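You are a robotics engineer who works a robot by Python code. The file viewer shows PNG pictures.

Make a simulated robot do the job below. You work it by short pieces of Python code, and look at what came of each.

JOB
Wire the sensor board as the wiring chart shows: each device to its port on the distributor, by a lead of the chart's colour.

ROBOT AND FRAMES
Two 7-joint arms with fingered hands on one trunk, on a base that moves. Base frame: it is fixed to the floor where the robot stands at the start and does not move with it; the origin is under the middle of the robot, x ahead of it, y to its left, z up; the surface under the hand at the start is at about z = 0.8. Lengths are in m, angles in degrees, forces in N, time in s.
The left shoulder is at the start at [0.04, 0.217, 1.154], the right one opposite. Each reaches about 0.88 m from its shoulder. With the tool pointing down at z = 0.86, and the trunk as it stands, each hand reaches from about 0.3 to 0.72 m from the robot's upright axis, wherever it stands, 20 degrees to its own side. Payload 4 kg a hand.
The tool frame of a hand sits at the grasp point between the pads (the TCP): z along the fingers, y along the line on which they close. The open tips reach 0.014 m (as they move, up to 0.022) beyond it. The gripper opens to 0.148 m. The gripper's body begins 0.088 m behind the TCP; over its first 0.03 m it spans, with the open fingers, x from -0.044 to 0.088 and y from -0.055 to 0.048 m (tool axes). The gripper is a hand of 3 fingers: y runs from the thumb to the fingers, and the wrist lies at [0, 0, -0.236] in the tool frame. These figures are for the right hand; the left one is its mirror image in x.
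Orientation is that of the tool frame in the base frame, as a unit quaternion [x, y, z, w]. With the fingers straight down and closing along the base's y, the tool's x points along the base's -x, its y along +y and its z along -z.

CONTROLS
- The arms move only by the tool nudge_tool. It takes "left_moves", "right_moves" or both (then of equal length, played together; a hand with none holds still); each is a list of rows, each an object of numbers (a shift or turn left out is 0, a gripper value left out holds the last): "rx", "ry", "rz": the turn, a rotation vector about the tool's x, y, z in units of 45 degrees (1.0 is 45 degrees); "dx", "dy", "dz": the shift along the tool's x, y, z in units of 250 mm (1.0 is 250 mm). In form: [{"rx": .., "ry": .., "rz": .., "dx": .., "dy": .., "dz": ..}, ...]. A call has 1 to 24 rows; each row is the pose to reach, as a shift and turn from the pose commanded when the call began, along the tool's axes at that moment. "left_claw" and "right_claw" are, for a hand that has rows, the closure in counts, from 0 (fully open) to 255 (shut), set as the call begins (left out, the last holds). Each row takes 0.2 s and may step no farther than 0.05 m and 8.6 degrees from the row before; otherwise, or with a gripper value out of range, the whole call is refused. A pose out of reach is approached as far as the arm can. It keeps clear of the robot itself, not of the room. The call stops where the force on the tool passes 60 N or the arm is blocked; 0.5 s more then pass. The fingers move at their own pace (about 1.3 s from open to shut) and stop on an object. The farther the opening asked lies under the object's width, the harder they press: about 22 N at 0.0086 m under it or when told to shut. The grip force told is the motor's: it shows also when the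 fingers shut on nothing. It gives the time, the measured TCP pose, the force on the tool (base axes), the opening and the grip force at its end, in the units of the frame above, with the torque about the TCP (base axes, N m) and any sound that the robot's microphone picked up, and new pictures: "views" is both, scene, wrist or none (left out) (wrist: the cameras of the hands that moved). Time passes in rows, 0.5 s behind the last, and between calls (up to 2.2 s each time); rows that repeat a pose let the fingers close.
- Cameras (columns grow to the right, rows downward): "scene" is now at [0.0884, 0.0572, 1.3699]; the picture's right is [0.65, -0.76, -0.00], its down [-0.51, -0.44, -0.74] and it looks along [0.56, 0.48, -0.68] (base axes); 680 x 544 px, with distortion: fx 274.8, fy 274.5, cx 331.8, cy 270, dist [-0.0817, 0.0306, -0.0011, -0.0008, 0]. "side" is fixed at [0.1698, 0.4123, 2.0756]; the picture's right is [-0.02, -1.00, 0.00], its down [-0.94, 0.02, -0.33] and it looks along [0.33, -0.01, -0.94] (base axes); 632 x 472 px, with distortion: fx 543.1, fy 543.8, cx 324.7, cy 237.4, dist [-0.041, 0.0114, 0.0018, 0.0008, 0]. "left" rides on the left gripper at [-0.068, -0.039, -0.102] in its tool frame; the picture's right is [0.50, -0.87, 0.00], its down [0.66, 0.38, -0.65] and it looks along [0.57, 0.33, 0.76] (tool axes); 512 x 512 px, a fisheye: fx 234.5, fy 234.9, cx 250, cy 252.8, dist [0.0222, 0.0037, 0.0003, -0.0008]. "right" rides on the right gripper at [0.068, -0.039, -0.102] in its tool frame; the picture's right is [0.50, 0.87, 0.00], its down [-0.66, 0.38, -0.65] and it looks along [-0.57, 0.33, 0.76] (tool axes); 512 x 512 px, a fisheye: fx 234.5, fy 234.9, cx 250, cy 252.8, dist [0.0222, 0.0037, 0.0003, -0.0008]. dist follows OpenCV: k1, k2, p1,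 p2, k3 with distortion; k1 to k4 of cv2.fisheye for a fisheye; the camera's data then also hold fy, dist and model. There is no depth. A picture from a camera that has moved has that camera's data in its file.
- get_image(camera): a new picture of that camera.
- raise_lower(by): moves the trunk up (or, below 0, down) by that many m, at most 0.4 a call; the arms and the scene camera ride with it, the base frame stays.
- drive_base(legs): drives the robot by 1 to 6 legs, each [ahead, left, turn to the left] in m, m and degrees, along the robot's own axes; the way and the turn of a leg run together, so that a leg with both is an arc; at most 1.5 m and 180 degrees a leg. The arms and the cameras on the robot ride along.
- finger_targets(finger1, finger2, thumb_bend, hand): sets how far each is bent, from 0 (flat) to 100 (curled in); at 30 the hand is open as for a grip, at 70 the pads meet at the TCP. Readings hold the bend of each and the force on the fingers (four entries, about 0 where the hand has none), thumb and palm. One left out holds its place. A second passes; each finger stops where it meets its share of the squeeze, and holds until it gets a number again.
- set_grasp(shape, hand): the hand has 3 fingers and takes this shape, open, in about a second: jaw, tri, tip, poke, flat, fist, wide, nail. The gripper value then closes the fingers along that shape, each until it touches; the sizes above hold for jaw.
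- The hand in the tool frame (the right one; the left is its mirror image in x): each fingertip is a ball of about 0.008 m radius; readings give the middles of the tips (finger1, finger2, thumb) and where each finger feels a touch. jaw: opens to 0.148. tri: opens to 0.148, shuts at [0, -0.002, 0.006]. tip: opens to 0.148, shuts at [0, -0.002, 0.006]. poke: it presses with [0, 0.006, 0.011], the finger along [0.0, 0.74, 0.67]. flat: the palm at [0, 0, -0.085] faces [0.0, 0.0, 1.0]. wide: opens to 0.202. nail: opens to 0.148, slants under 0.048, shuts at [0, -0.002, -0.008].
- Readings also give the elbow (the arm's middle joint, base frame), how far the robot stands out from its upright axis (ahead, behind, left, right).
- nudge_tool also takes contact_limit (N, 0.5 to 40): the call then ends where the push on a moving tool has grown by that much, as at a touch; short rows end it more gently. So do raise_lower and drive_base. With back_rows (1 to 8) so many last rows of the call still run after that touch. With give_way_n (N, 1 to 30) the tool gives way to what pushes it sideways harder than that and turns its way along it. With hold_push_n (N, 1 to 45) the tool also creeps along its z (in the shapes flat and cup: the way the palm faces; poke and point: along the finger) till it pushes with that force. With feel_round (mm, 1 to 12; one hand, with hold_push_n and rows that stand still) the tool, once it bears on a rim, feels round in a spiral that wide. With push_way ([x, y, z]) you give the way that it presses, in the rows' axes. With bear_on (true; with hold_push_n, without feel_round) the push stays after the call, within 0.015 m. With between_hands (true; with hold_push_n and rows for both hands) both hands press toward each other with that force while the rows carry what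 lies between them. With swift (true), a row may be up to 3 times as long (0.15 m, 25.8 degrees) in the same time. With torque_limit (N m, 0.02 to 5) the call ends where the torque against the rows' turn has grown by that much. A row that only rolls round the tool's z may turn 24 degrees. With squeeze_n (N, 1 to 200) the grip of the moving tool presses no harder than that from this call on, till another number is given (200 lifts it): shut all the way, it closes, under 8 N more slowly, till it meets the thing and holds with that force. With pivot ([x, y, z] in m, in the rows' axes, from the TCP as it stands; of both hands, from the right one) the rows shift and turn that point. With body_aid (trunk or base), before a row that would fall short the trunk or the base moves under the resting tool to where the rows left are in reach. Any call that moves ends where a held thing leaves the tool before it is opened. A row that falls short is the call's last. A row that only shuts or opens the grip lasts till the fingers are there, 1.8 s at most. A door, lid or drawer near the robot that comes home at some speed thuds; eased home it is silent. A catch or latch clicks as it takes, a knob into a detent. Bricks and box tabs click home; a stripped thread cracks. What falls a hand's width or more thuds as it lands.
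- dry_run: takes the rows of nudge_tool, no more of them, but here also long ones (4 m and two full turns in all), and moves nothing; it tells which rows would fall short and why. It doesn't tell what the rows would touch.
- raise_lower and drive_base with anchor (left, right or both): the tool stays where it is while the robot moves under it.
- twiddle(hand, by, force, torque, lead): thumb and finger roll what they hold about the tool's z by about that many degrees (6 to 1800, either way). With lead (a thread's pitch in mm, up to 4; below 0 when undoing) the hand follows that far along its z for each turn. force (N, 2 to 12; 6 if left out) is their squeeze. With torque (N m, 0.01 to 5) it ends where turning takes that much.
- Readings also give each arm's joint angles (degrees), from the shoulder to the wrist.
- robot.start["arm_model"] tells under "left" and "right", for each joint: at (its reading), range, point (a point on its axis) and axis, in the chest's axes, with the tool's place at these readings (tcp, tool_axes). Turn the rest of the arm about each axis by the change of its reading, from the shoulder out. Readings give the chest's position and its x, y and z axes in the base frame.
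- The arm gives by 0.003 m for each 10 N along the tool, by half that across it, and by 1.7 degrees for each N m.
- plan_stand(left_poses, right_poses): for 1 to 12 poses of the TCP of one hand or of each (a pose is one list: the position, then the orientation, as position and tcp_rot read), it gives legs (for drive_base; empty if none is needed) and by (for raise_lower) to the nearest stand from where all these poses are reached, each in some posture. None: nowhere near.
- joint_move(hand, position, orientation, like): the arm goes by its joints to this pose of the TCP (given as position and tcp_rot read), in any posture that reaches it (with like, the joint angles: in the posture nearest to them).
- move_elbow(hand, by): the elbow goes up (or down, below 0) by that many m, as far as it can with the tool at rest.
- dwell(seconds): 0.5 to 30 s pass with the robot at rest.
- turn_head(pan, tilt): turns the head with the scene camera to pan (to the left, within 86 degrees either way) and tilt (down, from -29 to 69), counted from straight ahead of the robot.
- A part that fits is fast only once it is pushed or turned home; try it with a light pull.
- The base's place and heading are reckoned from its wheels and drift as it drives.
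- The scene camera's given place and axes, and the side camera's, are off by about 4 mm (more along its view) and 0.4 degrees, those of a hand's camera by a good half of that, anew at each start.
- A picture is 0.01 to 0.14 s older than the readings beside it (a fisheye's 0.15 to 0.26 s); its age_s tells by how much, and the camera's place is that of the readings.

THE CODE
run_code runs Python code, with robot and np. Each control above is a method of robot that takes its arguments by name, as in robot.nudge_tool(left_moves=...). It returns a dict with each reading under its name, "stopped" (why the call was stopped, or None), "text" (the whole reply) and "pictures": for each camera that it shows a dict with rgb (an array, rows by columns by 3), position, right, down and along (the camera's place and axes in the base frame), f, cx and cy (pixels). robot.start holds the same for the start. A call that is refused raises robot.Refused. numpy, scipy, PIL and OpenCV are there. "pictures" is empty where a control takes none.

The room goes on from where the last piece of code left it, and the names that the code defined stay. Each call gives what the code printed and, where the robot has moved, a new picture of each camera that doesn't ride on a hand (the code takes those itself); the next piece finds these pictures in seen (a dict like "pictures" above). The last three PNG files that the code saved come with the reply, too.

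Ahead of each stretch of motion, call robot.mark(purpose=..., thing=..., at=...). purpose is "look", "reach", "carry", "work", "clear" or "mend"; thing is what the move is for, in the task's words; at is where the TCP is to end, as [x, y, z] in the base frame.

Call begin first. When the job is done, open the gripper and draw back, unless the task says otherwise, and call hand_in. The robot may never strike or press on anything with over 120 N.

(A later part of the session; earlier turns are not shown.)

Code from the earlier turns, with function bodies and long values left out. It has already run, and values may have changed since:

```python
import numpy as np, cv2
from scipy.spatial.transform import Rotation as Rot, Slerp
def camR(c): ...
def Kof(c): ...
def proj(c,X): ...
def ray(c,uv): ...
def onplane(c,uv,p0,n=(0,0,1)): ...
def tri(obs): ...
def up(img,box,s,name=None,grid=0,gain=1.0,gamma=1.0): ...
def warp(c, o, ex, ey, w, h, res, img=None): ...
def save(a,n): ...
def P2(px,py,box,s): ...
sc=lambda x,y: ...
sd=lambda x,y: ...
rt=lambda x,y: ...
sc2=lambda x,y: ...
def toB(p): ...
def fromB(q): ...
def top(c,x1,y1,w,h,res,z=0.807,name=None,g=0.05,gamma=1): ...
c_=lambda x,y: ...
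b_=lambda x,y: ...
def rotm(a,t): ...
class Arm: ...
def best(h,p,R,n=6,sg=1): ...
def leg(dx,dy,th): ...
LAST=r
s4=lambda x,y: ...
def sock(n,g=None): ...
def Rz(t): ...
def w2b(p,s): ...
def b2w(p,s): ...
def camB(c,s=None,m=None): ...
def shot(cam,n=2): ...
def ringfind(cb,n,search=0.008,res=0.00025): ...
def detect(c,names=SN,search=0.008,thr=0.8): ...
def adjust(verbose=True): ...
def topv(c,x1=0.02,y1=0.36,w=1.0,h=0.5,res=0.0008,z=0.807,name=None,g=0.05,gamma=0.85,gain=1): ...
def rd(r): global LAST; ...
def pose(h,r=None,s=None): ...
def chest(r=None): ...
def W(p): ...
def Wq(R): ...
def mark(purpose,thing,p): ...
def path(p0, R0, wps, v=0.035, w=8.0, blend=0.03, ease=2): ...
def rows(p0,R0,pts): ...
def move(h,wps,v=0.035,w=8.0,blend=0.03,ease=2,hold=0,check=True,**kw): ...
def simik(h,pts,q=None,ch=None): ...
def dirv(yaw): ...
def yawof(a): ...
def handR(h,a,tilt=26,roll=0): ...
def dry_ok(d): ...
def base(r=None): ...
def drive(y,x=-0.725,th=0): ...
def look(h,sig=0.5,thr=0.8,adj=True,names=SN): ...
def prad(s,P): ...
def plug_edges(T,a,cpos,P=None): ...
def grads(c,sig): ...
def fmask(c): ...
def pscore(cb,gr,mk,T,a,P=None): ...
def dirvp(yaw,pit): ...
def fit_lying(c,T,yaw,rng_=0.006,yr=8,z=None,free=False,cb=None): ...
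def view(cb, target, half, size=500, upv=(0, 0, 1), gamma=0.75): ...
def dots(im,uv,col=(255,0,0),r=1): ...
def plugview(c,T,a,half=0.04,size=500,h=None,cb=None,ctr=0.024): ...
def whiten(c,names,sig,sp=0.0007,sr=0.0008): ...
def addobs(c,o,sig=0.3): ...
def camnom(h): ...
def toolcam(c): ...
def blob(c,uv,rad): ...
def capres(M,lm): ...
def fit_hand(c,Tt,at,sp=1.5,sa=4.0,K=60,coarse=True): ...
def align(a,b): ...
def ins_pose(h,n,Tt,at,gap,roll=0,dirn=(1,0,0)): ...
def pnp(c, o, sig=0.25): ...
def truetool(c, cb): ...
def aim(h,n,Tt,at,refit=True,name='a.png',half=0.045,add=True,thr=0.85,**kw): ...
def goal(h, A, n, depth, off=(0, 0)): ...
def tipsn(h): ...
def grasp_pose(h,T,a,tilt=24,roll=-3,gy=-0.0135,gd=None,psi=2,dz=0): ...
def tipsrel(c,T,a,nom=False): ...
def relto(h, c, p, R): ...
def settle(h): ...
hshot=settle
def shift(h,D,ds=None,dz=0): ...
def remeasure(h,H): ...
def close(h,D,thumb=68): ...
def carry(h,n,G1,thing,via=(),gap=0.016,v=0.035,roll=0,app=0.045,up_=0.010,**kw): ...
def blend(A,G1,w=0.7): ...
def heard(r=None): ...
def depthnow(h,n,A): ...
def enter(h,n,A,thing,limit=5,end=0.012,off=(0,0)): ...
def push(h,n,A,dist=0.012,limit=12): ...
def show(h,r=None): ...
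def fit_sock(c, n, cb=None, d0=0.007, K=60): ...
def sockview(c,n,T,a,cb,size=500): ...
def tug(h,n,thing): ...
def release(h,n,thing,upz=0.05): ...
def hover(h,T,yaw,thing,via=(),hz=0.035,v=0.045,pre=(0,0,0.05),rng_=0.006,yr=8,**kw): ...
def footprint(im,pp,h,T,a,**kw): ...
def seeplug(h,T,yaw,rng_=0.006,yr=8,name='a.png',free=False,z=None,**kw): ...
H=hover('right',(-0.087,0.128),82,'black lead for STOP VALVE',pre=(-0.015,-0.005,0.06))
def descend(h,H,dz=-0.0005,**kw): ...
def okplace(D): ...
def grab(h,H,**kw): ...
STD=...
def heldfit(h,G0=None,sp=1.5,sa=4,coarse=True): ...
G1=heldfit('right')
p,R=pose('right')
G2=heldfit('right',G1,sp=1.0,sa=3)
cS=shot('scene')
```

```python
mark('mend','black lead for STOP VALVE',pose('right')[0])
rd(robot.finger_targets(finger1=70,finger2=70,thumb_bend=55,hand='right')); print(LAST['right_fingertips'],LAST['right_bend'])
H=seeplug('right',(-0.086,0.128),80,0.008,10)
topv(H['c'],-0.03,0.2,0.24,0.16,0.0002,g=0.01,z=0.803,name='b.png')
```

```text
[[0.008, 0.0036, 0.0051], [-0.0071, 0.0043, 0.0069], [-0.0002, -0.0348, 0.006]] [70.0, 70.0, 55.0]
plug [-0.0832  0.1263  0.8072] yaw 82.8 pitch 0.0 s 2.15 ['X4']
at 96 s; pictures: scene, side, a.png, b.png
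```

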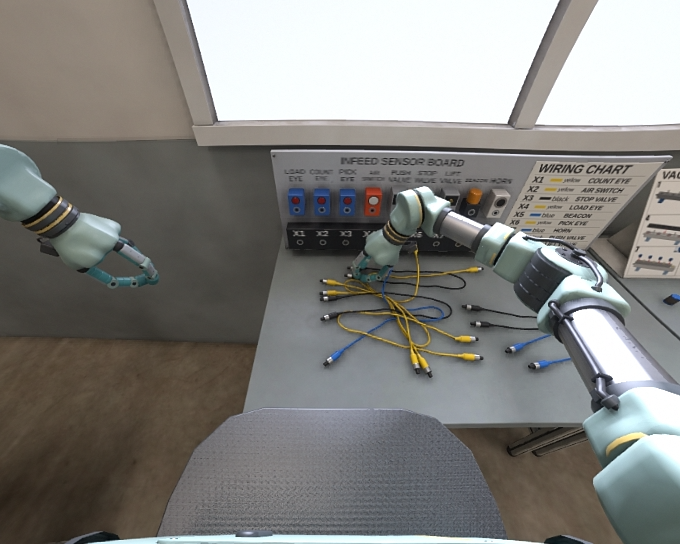

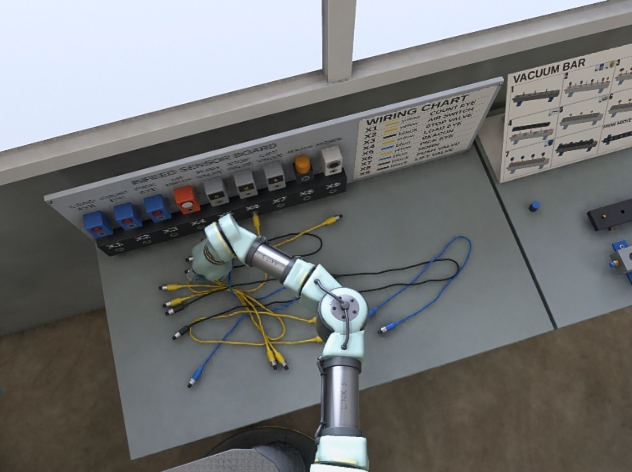

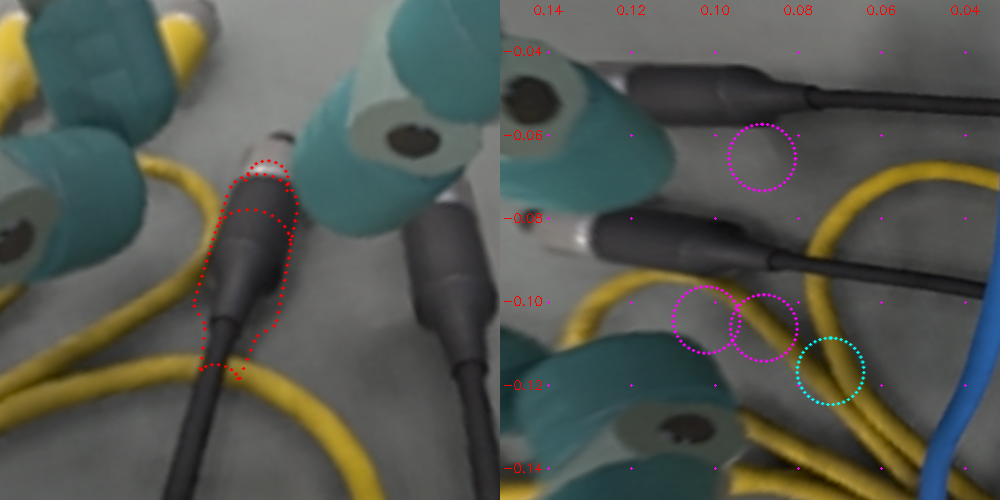

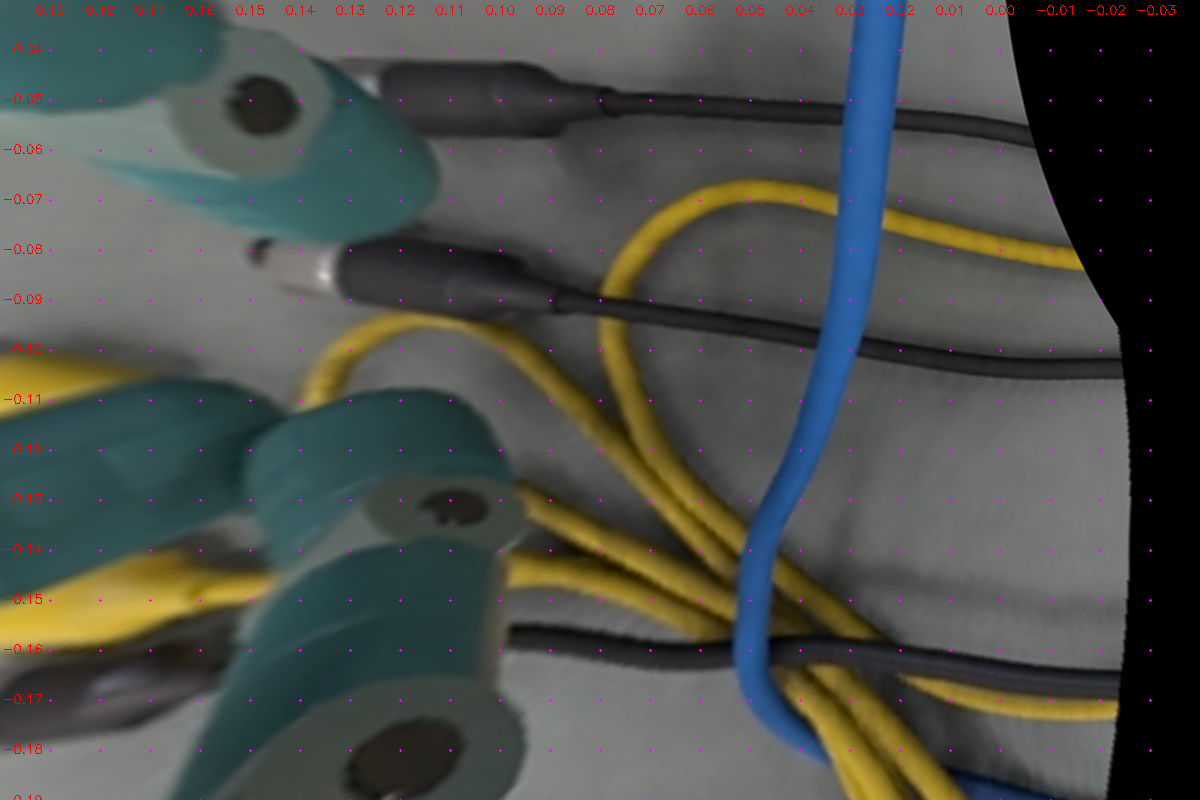

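```python
H=seeplug('right',(-0.082,0.137),81,0.004,4,gy=-0.0165,gd=0.0328,name='b.png')
D=descend('right',H,dz=-0.003,gy=-0.0165,gd=0.0328); save(D['im'],'a.png'); print(toolcam(D['c'])[0],LAST['right_fingertips'],LAST.get('right_touch'))
```

```text
plug [-0.0811  0.1372  0.8072] yaw 81.3 pitch 0.0 s 2.18 ['X4']
t 97.7 stop: - p [-0.1026  0.1037  0.8152] F [-0.7 -1.5  3.8] q [74, 22, -81, 65, -113, 79, 28] | grip 2.4 [71.0, 69.0, 55.0] [4.6, 0.0, 0.0, 0.0, 0.0, 0.0] []
plug [-0.0799  0.1377  0.8083] yaw 79.4 s 2.18, axial vs hover 0.7 tips s,l,u [[41.1, 20.4, 1.0], [27.2, 20.7, 7.2], [34.1, -19.9, 4.1]]
[-0.1025  0.1043  0.8179] [[0.0062, 0.0039, 0.0051], [-0.0078, 0.0044, 0.007], [-0.0002, -0.0348, 0.006]] [[0.0048, 0.0004, 0.0131], None, None]
at 98 s; pictures: scene, side, b.png, a.png
```

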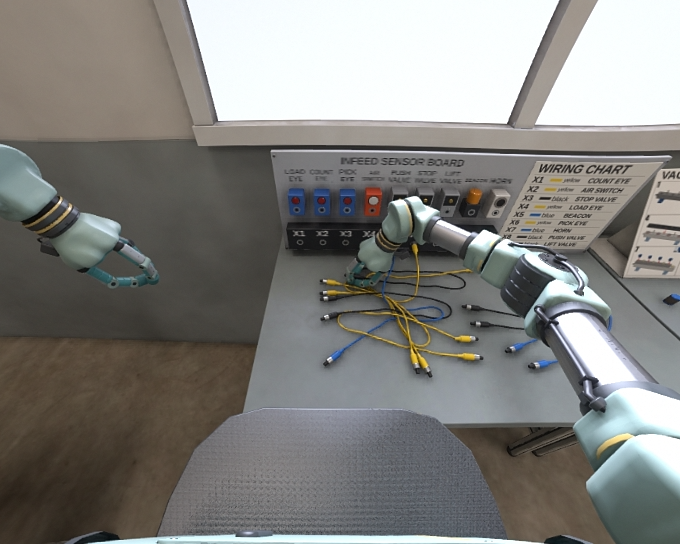

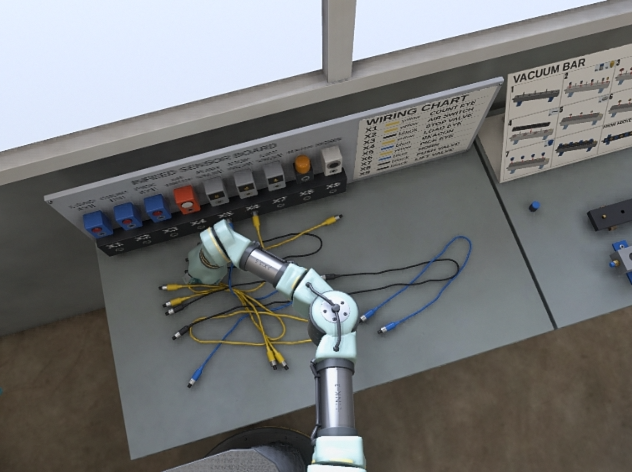

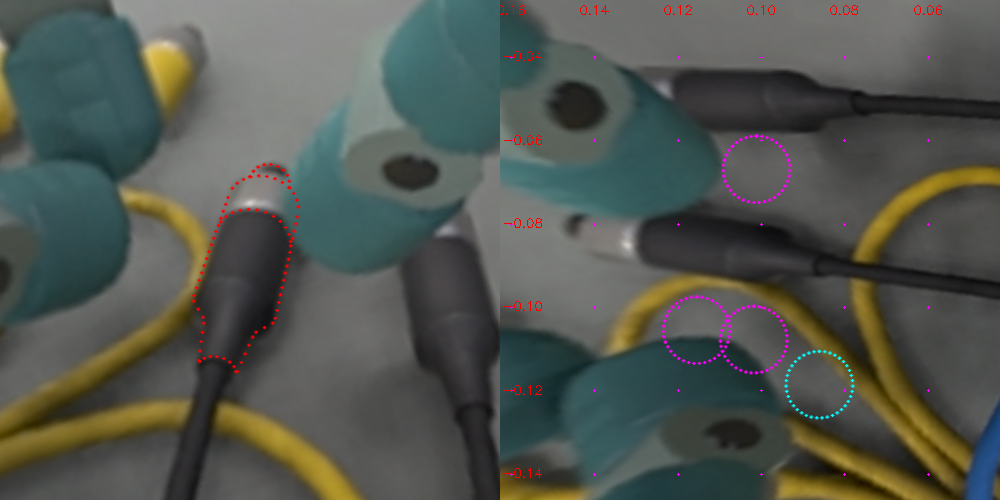

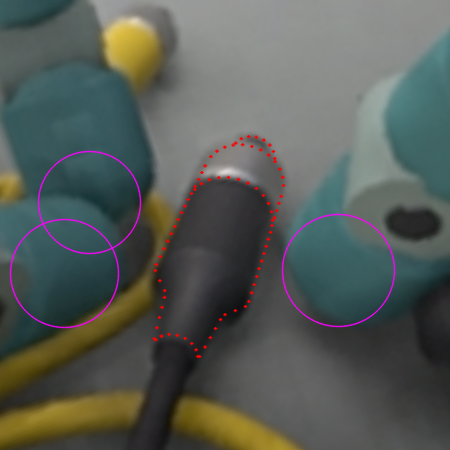

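```python
def close(h,D=None,thumb=68):
    rd(robot.finger_targets(thumb_bend=thumb,hand=h)); show(h); print(LAST[h+'_fingertips'],LAST[h+'_width'],'tcp z',toolcam(shot(h,1))[0][2])
    return heldfit(h)
G1=close('right'); cS=shot('scene'); save(np.hstack([G1['im'],plugview(cS,G1['T'],G1['a'],0.05,450)]),'a.png')
```

```text
t 99.2 stop: - p [-0.1016  0.1035  0.8184] F [ 1.9 -0.2  5.5] q [74, 22, -80, 65, -113, 79, 28] | grip 11.2 [68.0, 68.0, 67.0] [9.1, 3.8, 0.0, 0.0, 9.3, 0.1] []
[[0.0069, 0.0081, 0.0067], [-0.0077, 0.0072, 0.007], [-0.0004, -0.018, 0.008]] 0.0124 tcp z 0.8178330376591781
held [-30.3  -5.8  25.5] [-0.91  -0.043  0.413] s 1.77 nose [-0.0884  0.139   0.8068] yaw 76.8 pitch -0.3 tips [[42.3, 12.1, 1.8], [28.8, 11.8, 7.5], [34.0, -13.7, 3.6]] [[0.0062, 0.0025, 0.0106], [-0.0061, 0.0026, 0.0096], [0.0004, -0.0134, 0.0077]]
at 100 s; pictures: scene, side, a.png
```

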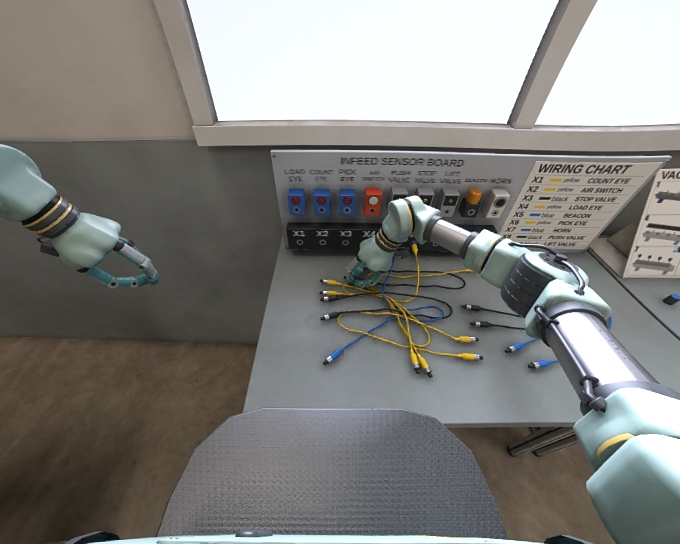

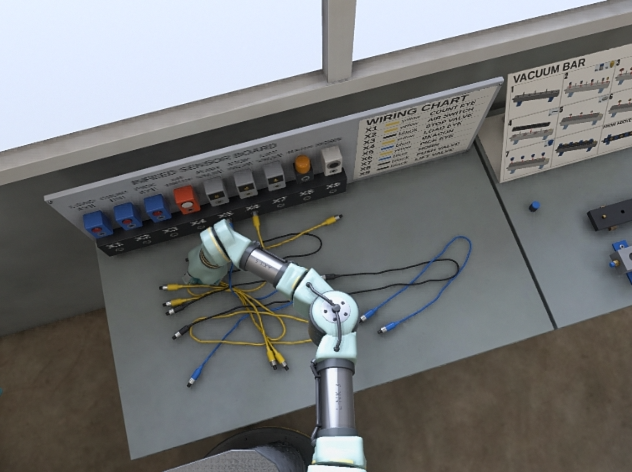

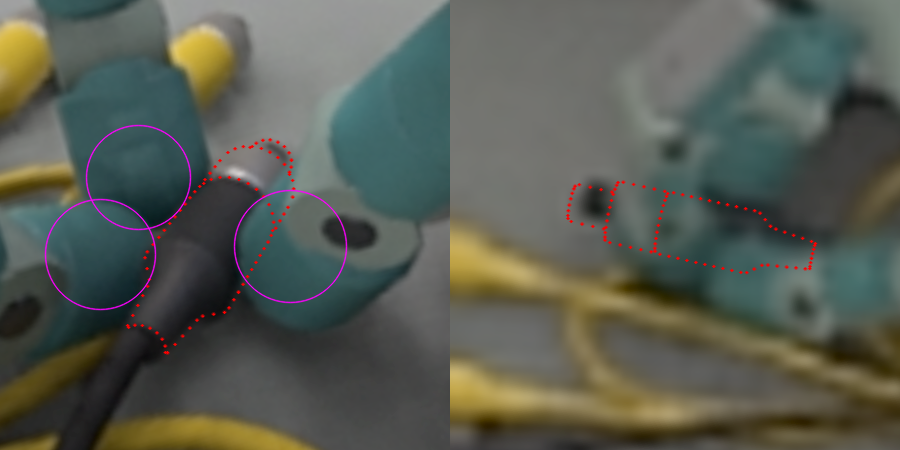

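```python
rd(robot.dwell(seconds=0.5)); show('right'); print(LAST['right_fingertips'],LAST['right_width'])
G1=heldfit('right',G1,sp=1.2); save(np.hstack([G1['im'],view(camB(G1['c']),G1['T']-0.03*G1['a'],0.035,450,gamma=0.5)[0]]),'a.png')
```

```text
t 100.0 stop: - p [-0.102   0.104   0.8177] F [-1.1 -2.3  5.9] q [74, 22, -81, 65, -112, 79, 28] | grip 23.6 [69.0, 68.0, 66.0] [13.1, 11.2, 0.0, 0.0, 22.1, 0.0] []
[[0.0065, 0.0077, 0.0065], [-0.0083, 0.0054, 0.0076], [-0.0004, -0.018, 0.008]] 0.0113
held [-30.6  -7.   25.6] [-0.905 -0.077  0.418] s 1.68 nose [-0.087   0.1393  0.8068] yaw 74.9 pitch -0.6 tips [[42.7, 11.5, 1.8], [28.6, 10.2, 7.0], [33.8, -13.6, 3.3]] [[0.0054, 0.0023, 0.0089], [-0.0077, 0.0003, 0.0118], [-0.0001, -0.0143, 0.0074]]
at 100 s; pictures: scene, side, a.png
```

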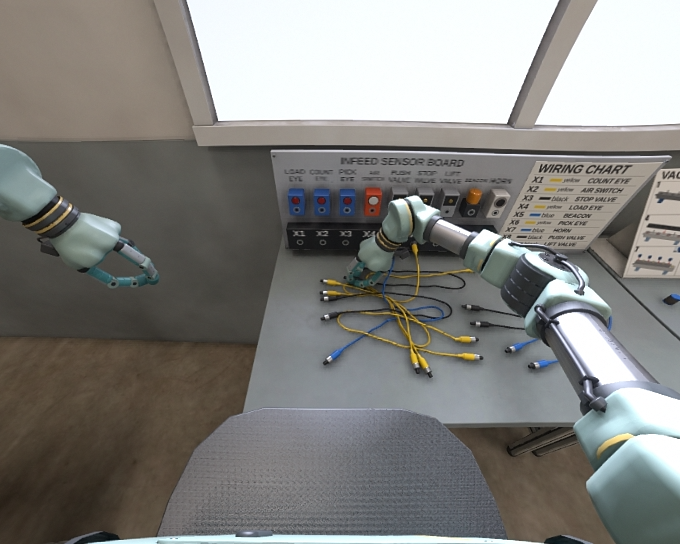

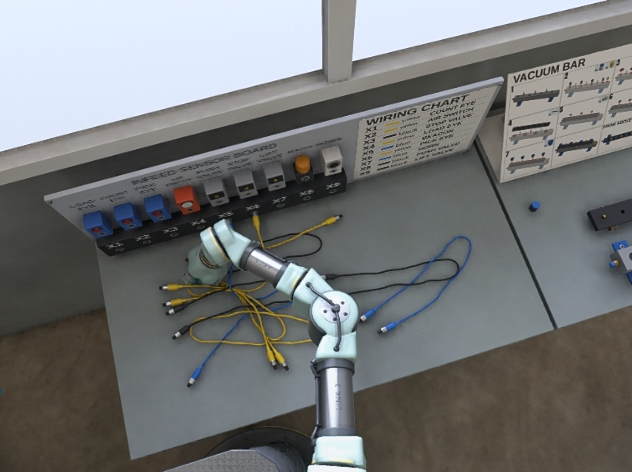

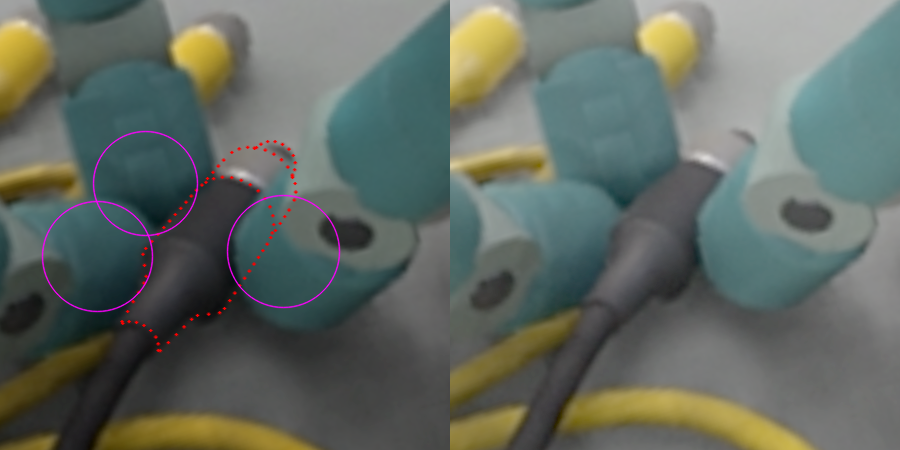

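```python
p,R=pose('right'); mark('carry','black lead to STOP VALVE',ins_pose('right','D6',G1['Tt'],G1['at'],0.016)[0])
move('right',[(p+[0,0,0.02],R),(p+[-0.008,-0.004,0.04],R)],v=0.015); show('right')
G2=heldfit('right',G1,sp=1.0,sa=4)
cS=shot('scene'); save(np.hstack([G2['im'],view(camB(G2['c']),G2['T']-0.05*G2['a'],0.12,450)[0],plugview(cS,G2['T'],G2['a'],0.05,450)]),'a.png')
```

```text
t 101.4 stop: - p [-0.1107  0.0999  0.8541] F [ 0.1  0.8 -0.1] q [77, 24, -81, 71, -113, 82, 31] | grip 22.3 [69.0, 69.0, 66.0] [11.6, 11.4, 0.0, 0.0, 21.5, 0.1] []
held [-30.3  -7.2  25.9] [-0.903 -0.084  0.42 ] s 1.99 nose [-0.0955  0.137   0.8439] yaw 74.5 pitch -0.8 tips [[42.6, 11.3, 2.0], [28.6, 10.2, 7.3], [33.6, -13.7, 3.6]] [[0.006, 0.0014, 0.006], [-0.0078, -0.0005, 0.0118], [-0.0001, -0.0133, 0.0082]]
at 101 s; pictures: scene, side, a.png
```

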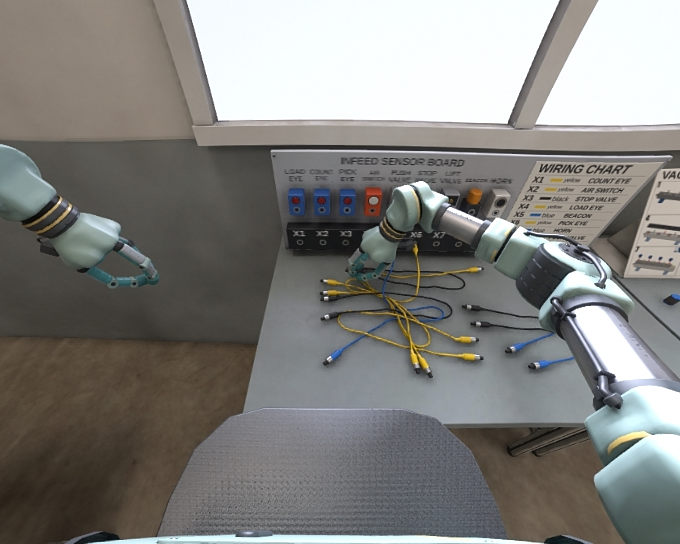

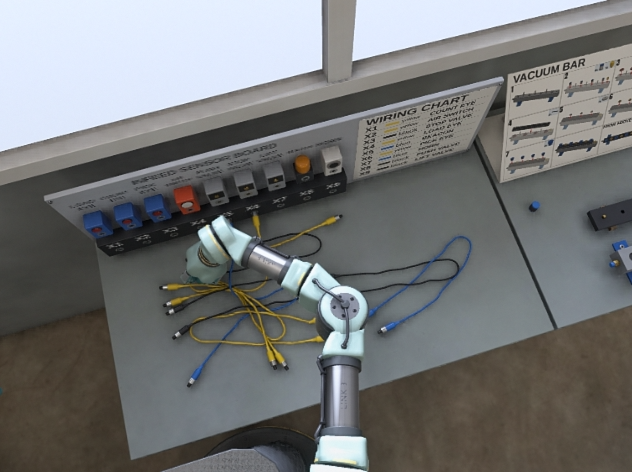

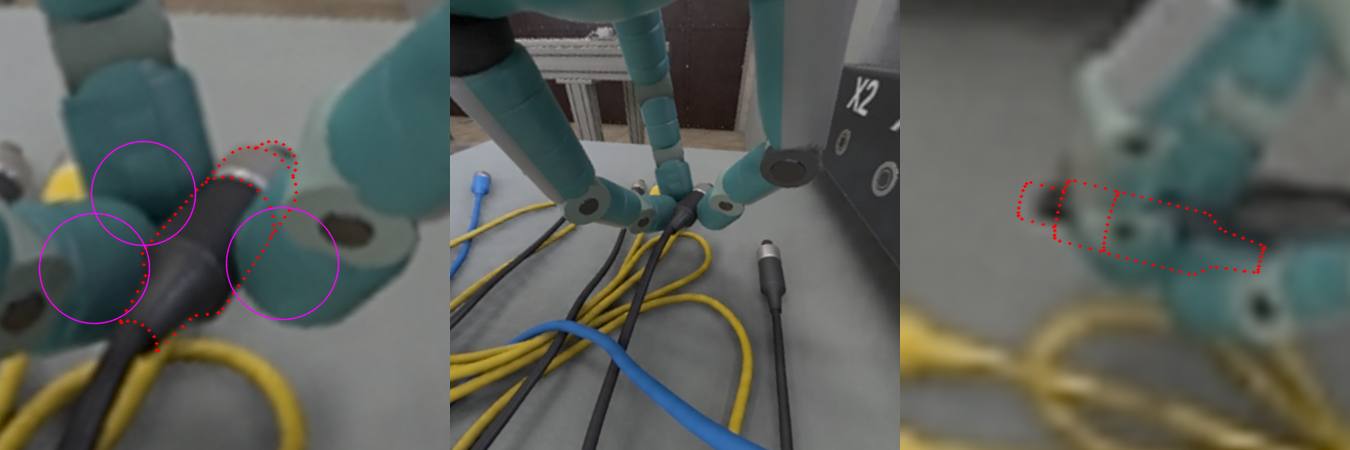

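```python
def along(G,d):
    # the same picture of the plug, d nearer to the hand camera
    h=G['c']['name']; cp=camnom(h)[0]; C=G['Tt']-0.03*G['at']; u=(cp-C)/np.linalg.norm(cp-C); return dict(G,Tt=G['Tt']+u*d)
def nosefind(cS,T,a,half=0.012):
    # middle of the dark nose in a fixed camera, along and across the plug
    cb=camB(cS); d=T-cb['position']; d/=np.linalg.norm(d); e=np.cross(d,a); e/=np.linalg.norm(e); res=0.0005
    im=warp(cb,T+a*0.014-e*0.008,-a,e,0.0401,0.0161,res).astype(float).mean(2); return im
p,R=toolcam(G2['c']); cb=camB(G2['c']); g=grads(G2['c'],0.9); mk=fmask(G2['c'])
for d in [-0.004,0,0.002,0.004,0.006,0.008]:
    Gd=along(G2,d); Tt,at,s=fit_hand(G2['c'],Gd['Tt'],Gd['at'],sp=0.3,sa=5,K=50,coarse=False); print(d,np.round(Tt*1000,1),np.round(at,3),round(s,3))
for cc in [cS,shot('side')]:
    im=nosefind(cc,G2['T'],G2['a']); print(np.round(im[10:22].mean(0)[::2]).astype(int).tolist())
print([round(14-i,0) for i in range(40)])
```

```text
-0.004 [-32.6  -6.5  28.5] [-0.911 -0.091  0.402] 1.982
0 [-30.3  -7.2  25.9] [-0.903 -0.085  0.421] 1.991
0.002 [-29.1  -7.6  24.5] [-0.899 -0.081  0.43 ] 1.985
0.004 [-28.   -7.9  23.2] [-0.895 -0.077  0.439] 1.974
0.006 [-26.8  -8.2  21.9] [-0.891 -0.071  0.449] 1.956
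0.008 [-25.6  -8.6  20.6] [-0.885 -0.068  0.46 ] 1.929
[89, 88, 88, 88, 89, 89, 89, 89, 89, 89, 89, 89, 89, 89, 92, 90, 82, 70, 54, 40, 32, 27, 27, 31, 39, 46, 54, 65, 76, 86, 90, 89, 86, 82, 76, 68, 57, 49, 45, 49]
[83, 83, 83, 82, 82, 82, 82, 82, 82, 81, 81, 81, 82, 83, 83, 81, 80, 80, 82, 84, 86, 88, 88, 87, 86, 84, 75, 64, 55, 50, 51, 56, 62, 71, 77, 84, 87, 89, 91, 92]
[14, 13, 12, 11, 10, 9, 8, 7, 6, 5, 4, 3, 2, 1, 0, -1, -2, -3, -4, -5, -6, -7, -8, -9, -10, -11, -12, -13, -14, -15, -16, -17, -18, -19, -20, -21, -22, -23, -24, -25]
at 101 s; pictures: none, as the robot has not moved
```

```python
Gd=along(G2,0.003); Tt,at,s=fit_hand(G2['c'],Gd['Tt'],Gd['at'],sp=0.3,sa=5,K=50,coarse=False); G3=dict(G2,Tt=Tt,at=at)
def carry(h,n,G1,thing,via=(),gap=0.016,v=0.035,roll=0,app=0.045,up_=0.010,lift=0.03,**kw):
    p,R=pose(h); pi_,Ri=ins_pose(h,n,G1['Tt'],G1['at'],gap,roll); mark('carry',thing,pi_)
    wps=([(p+[0,0,lift],R)] if lift else [])+[(np.array(a,float),handR(h,dirv(y),24)) for a,y in via]+[(pi_+[-app,0,up_],Ri),(pi_,Ri)]
    move(h,wps,v=v,ease=3,hold=1,**kw); show(h)
    if LAST['stopped']: return None
    print('touch',LAST.get(h+'_touch'))
    return aim(h,n,G1['Tt'],G1['at'],sp=0.6,sa=2.5,K=40,coarse=False,half=0.035)
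A=carry('right','D6',G3,'black lead to STOP VALVE',via=[((-0.13,0.04,0.93),40)],lift=0,roll=4,up_=0.0,v=0.03)
cS=shot('scene'); topv(cS,-0.02,0.33,0.65,0.45,0.0007,name='b.png')
```

```text
t 104.9 stop: - p [-0.0531 -0.0586  0.9785] F [-0.5  0.2 -0.3] q [89, 35, -80, 83, -143, 99, 102] | grip 22.6 [69.0, 69.0, 66.0] [11.9, 11.2, 0.0, 0.0, 21.4, 0.0] []
touch [[0.0063, 0.003, 0.0059], [-0.0077, 0.0001, 0.0113], [-0.0005, -0.0128, 0.008]]
socks ['X2', 'X4', 'X7', 'X8', 'X9', 'D8'] rms 0.07 corr [ 0.1  0.6 -1.2] | plug tool [-28.7  -8.4  24. ] [-0.896 -0.093  0.433] s 1.62
  tip-socket mm [-16.9   2.1   0.5] yaw -0.7 pitch 0.3 | true-read tcp [-0.7  0.9  0.7]
at 105 s; pictures: scene, side, a.png, b.png
```

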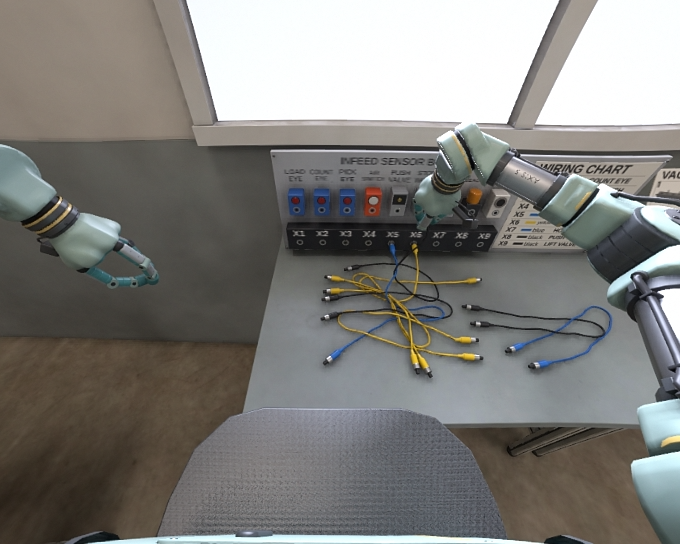

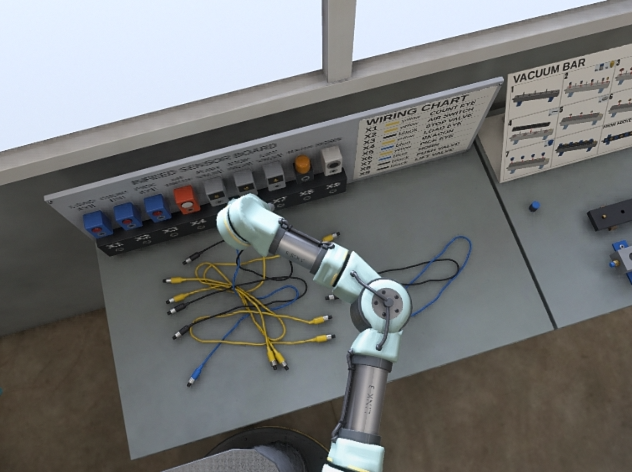

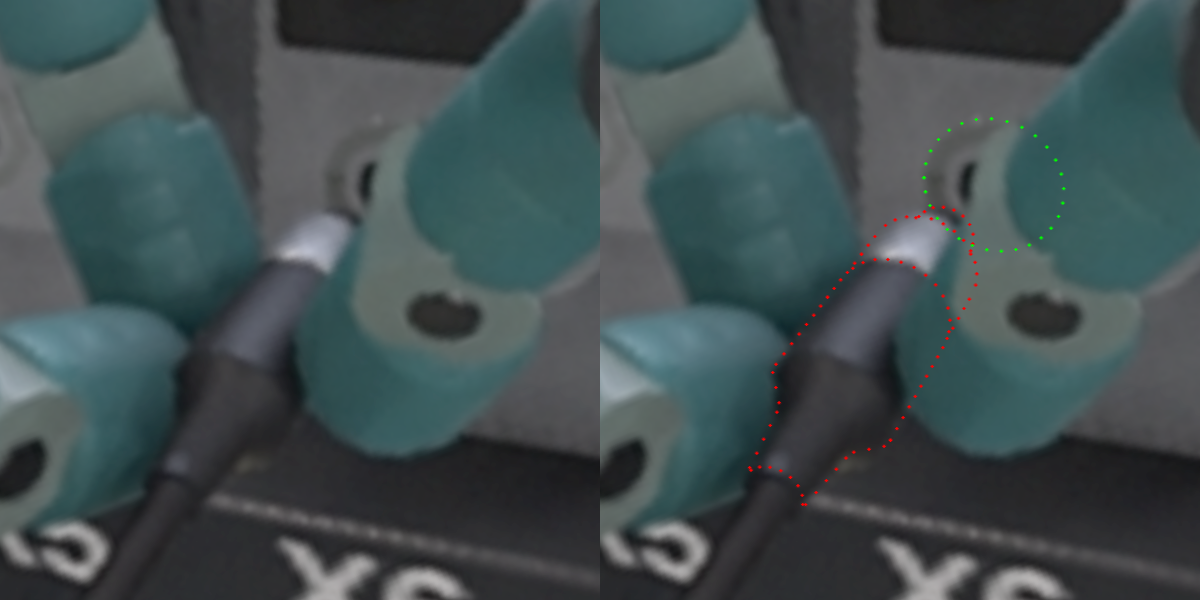

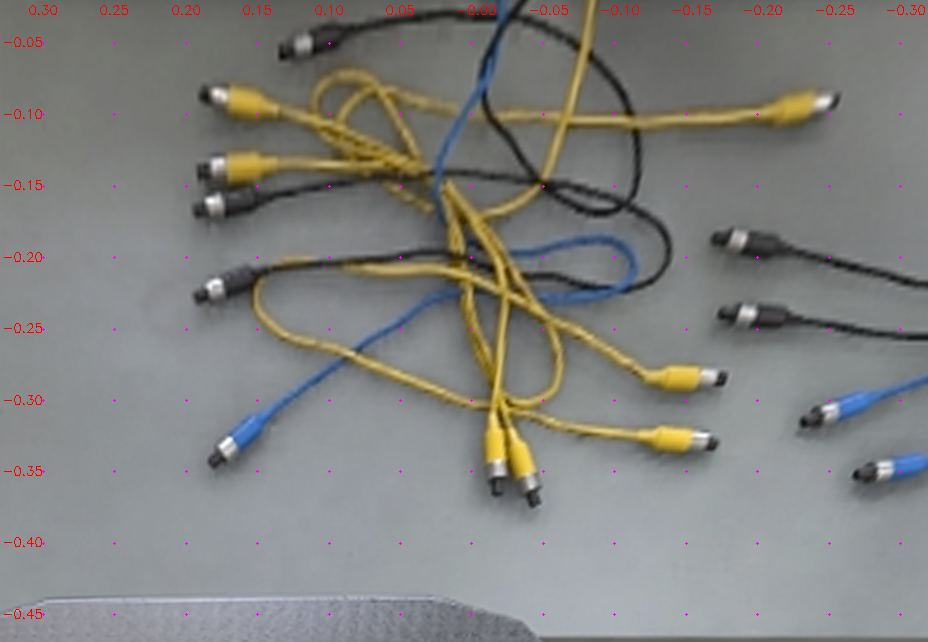

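```python
def push(h,n,A,dist=0.0135,limit=17,rise=0.0015,lat=0):
    p0,R0=pose(h); pts=[(p0+np.array([d,lat*min(1,d/0.004),rise*min(1,d/0.007)]),R0) for d in np.arange(0.0015,dist+1e-4,0.0015)]
    rd(robot.nudge_tool(**{h+'_moves':rows(p0,R0,pts)},contact_limit=limit)); show(h)
    return depthnow(h,n,A)
def plugin(h,n,B,thing,**kw):
    A2=enter(h,n,B,thing)
    if heard(): return True
    if LAST['stopped'] and (A2['T']-sock(n))[0]>0.0025:
        push(h,n,B,**kw); return bool(heard())
    return False
B=blend(A,G3)
ok=plugin('right','D6',B,'black lead into STOP VALVE'); print(ok)
```

```text
t 107.9 stop: stopped in row 13 (right hand): the force on the tool changed by as much as p [-0.0305 -0.0623  0.9783] F [-2.7 -0.4 -0.5] q [89, 32, -80, 76, -142, 98, 98] | grip 11.0 [68.0, 69.0, 67.0] [6.7, 4.9, 0.0, 0.1, 11.0, 0.0] []
socks ['X2', 'X3', 'X4', 'X7', 'X8', 'X9', 'D8'] rms 0.06 corr [0.2 0.  0.5] | plug tool [-28.7  -8.2  23.9] [-0.897 -0.089  0.434] s 0.00
  tip-socket mm [ 5.4 -1.8  0.2] yaw -0.2 pitch -0.2 | true-read tcp [-0.8  0.3  0.9]
t 110.7 stop: - p [-0.0202 -0.0605  0.9825] F [-9.1 -0.9 -0.9] q [89, 30, -80, 71, -141, 97, 96] | grip 19.2 [66.0, 70.0, 66.0] [9.8, 12.6, 0.1, 0.1, 16.7, 0.0] ['heard: snap']
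socks ['X3', 'X4', 'X7', 'X8', 'X9', 'D8'] rms 0.05 corr [ 0.4 -0.2 -0.2] | plug tool [-28.7  -8.2  23.9] [-0.897 -0.089  0.434] s 0.00
  tip-socket mm [15.9 -0.3  3.4] yaw -0.1 pitch -0.2 | true-read tcp [-0.8 -0.1 -0.1]
True
at 111 s; pictures: scene, side, a.png
```

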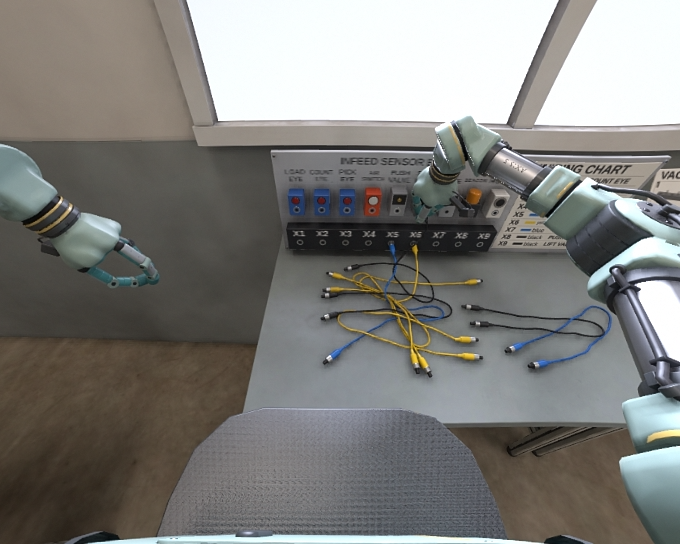

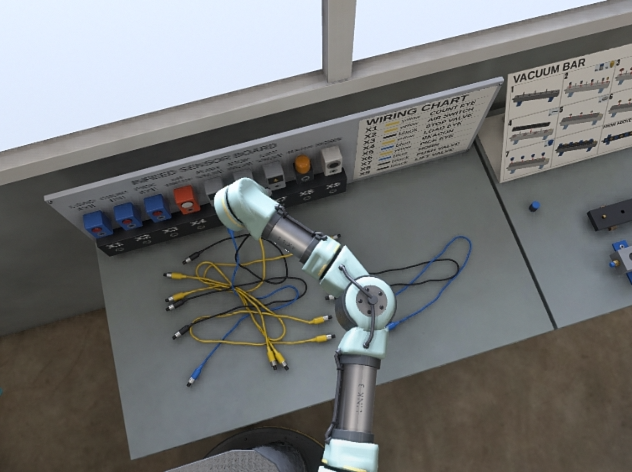

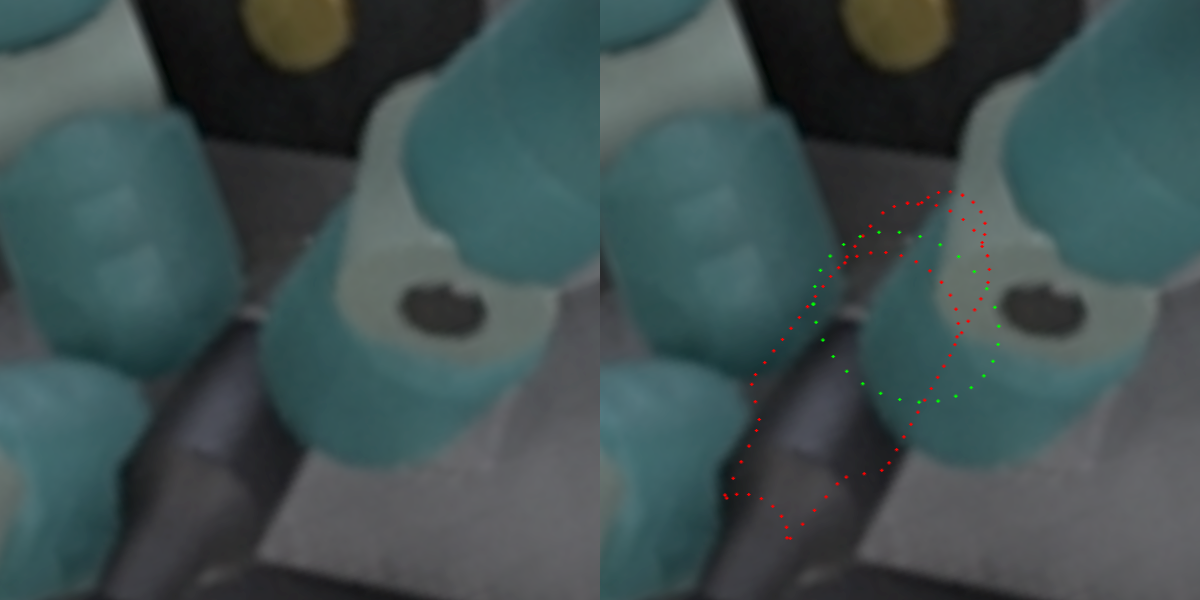

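```python
tug('right','D6','black lead in STOP VALVE')
im=release('right','D6','black lead in STOP VALVE',upz=0.04); save(im,'a.png'); adjust(False)
cD=shot('side'); cS=shot('scene')
save(np.hstack([topv(cS,0.02,0.25,0.33,0.28,0.00045,g=0.02),topv(cD,0.02,0.25,0.33,0.28,0.00045,g=0.02)]),'b.png')
```

```text
t 112.2 stop: - p [-0.0235 -0.0593  0.9811] F [ 1.8 -2.2  1.3] q [89, 31, -80, 74, -142, 97, 97] | grip 13.9 [70.0, 69.0, 66.0] [10.4, 5.4, 0.1, 0.1, 12.8, 0.1] []
t 113.7 stop: - p [-0.0252 -0.0586  0.9812] F [0.9 0.9 0.5] q [89, 31, -80, 74, -142, 97, 97] | grip 0.0 [69.0, 70.0, 55.0] [0.1, 0.0, 0.0, 0.0, 0.0, 0.1] []
[[0.0069, 0.0071, 0.0071], [-0.0064, 0.0039, 0.0059], [0.0003, -0.0363, 0.0051]]
t 115.4 stop: - p [-0.0646 -0.05    1.0212] F [0.2 0.2 0.2] q [94, 35, -80, 85, -142, 104, 101] | grip 0.1 [70.0, 70.0, 55.0] [0.0, 0.1, 0.0, 0.0, 0.0, 0.0] []
[[0.0067, 0.0031, 0.006], [-0.0064, 0.0039, 0.0059], [0.0003, -0.0363, 0.0051]]
in socket: depth,yaw,pitch,dy,dz [([1.2, 5.3, -9.3, 0.2, -0.4], np.float64(-115.8)), ([1.2, 5.3, -9.3, 0.3, -0.4], np.float64(-115.8)), ([1.0, 5.2, -9.6, 0.2, -0.5], np.float64(-115.8))]
at 115 s; pictures: scene, side, a.png, b.png
```

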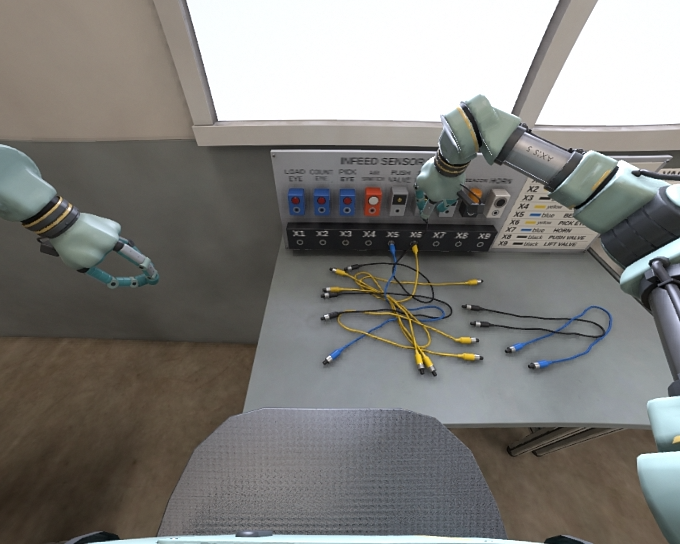

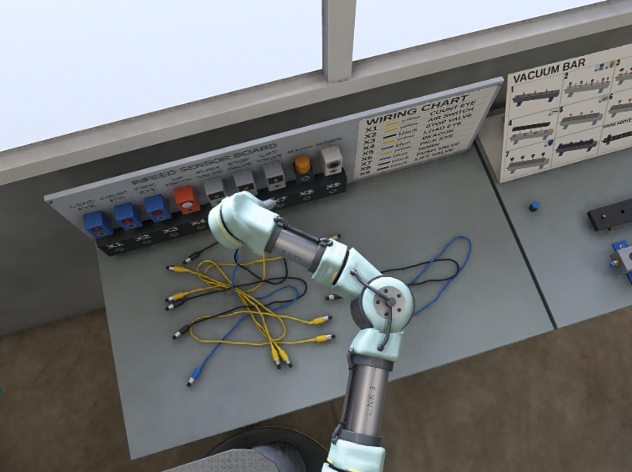

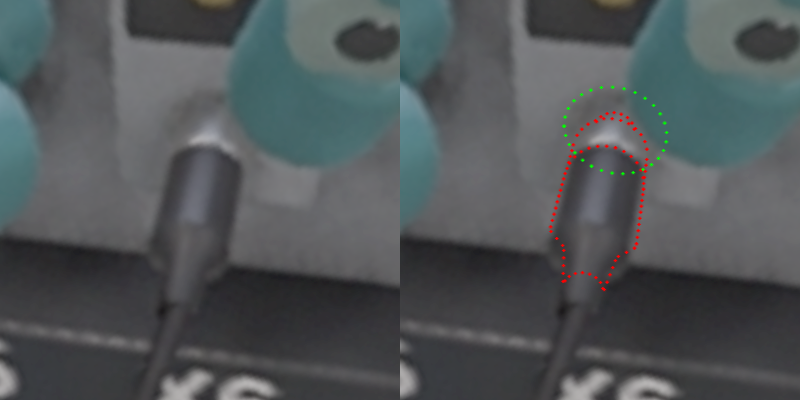

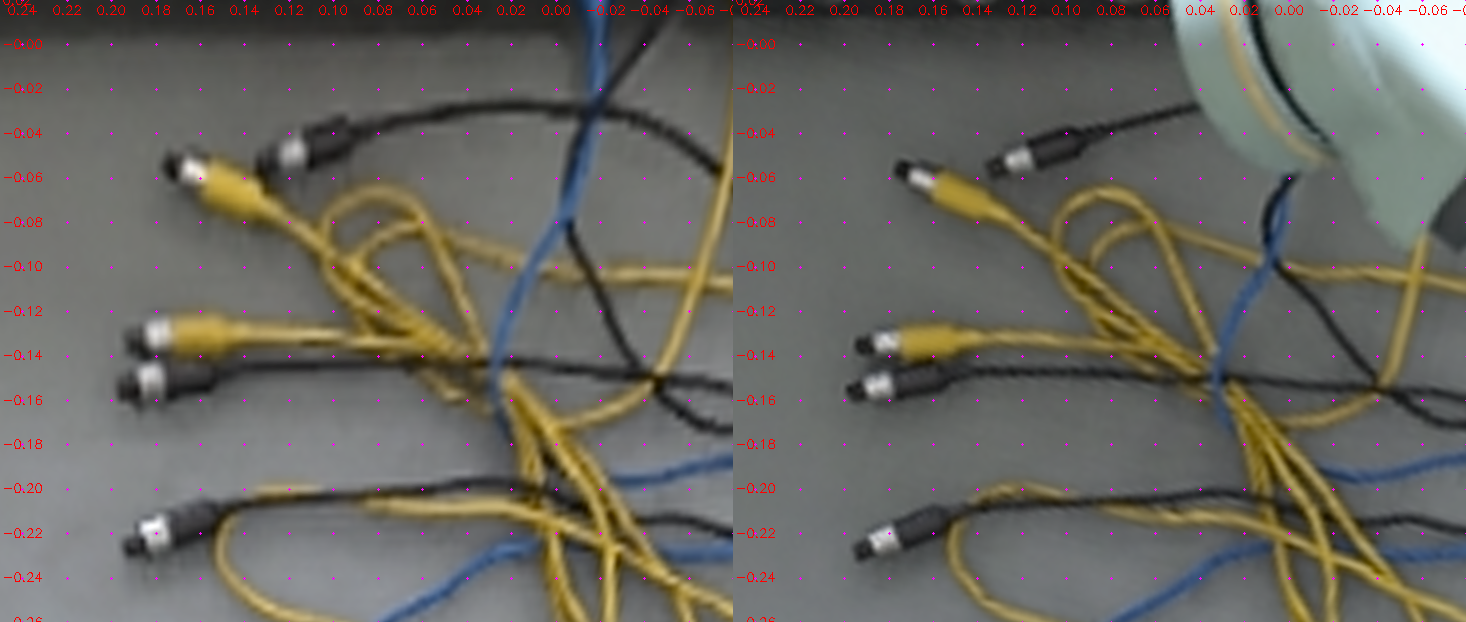

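```python
def thumbpose(h,xyz,yaw,roll=-8,tilt=24):
    R=handR(h,dirv(yaw),tilt,roll); return np.array(xyz,float)-R@tipsn(h)[2],R
def seq(h,legs,hold=0,**kw):
    # several legs with their own speeds, as one flowing list of rows
    p0,R0=pose(h); pts=[]; p,R=p0,R0
    for wps,v,bl in legs:
        pts+=path(p,R,wps,v=v,blend=bl,ease=1); p,R=pts[-1]
    pts+=[pts[-1]]*hold
    nc=int(np.ceil(len(pts)/24)); per=int(np.ceil(len(pts)/nc))
    for i in range(0,len(pts),per):
        rw=rows(p0,R0,pts[i:i+per]); d=robot.dry_run(**{h+'_moves':rw})
        if not dry_ok(d): print('DRY RUN:',d['text']); raise RuntimeError('would fall short')
        r=rd(robot.nudge_tool(**{h+'_moves':rw},**kw)); show(h)
        if r['stopped']: break
        p0,R0=pts[min(i+per,len(pts))-1]
    return r
tp=lambda x,y,z,yaw=35:thumbpose('right',(x,y,z),yaw)
mark('work','move the loose plugs away from X2 and X3',tp(-0.178,0.165,0.812)[0])
seq('right',[([(np.array([-0.13,0.06,1.0]),handR('right',dirv(15),24)),tp(-0.113,0.174,0.87),tp(-0.113,0.174,0.835)],0.04,0.04),
 ([tp(-0.113,0.174,0.812)],0.015,0.0),([tp(-0.178,0.166,0.812)],0.018,0.0),([tp(-0.172,0.166,0.835),tp(-0.10,0.16,0.86)],0.03,0.02)],hold=1)
c=hshot('right'); cS=shot('scene')
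save(np.hstack([topv(c,0.0,0.26,0.26,0.28,0.00045,g=0.02),topv(cS,0.0,0.26,0.26,0.28,0.00045,g=0.02)]),'b.png')
```

```text
t 120.4 stop: - p [-0.1243  0.1832  0.8694] F [ 0.1 -0.3 -0.1] q [73, 17, -75, 84, -137, 86, 96] | grip 0.0 [70.0, 69.0, 55.0] [0.0, 0.1, 0.1, 0.0, 0.0, 0.0] []
at 120 s; pictures: scene, side, b.png
```

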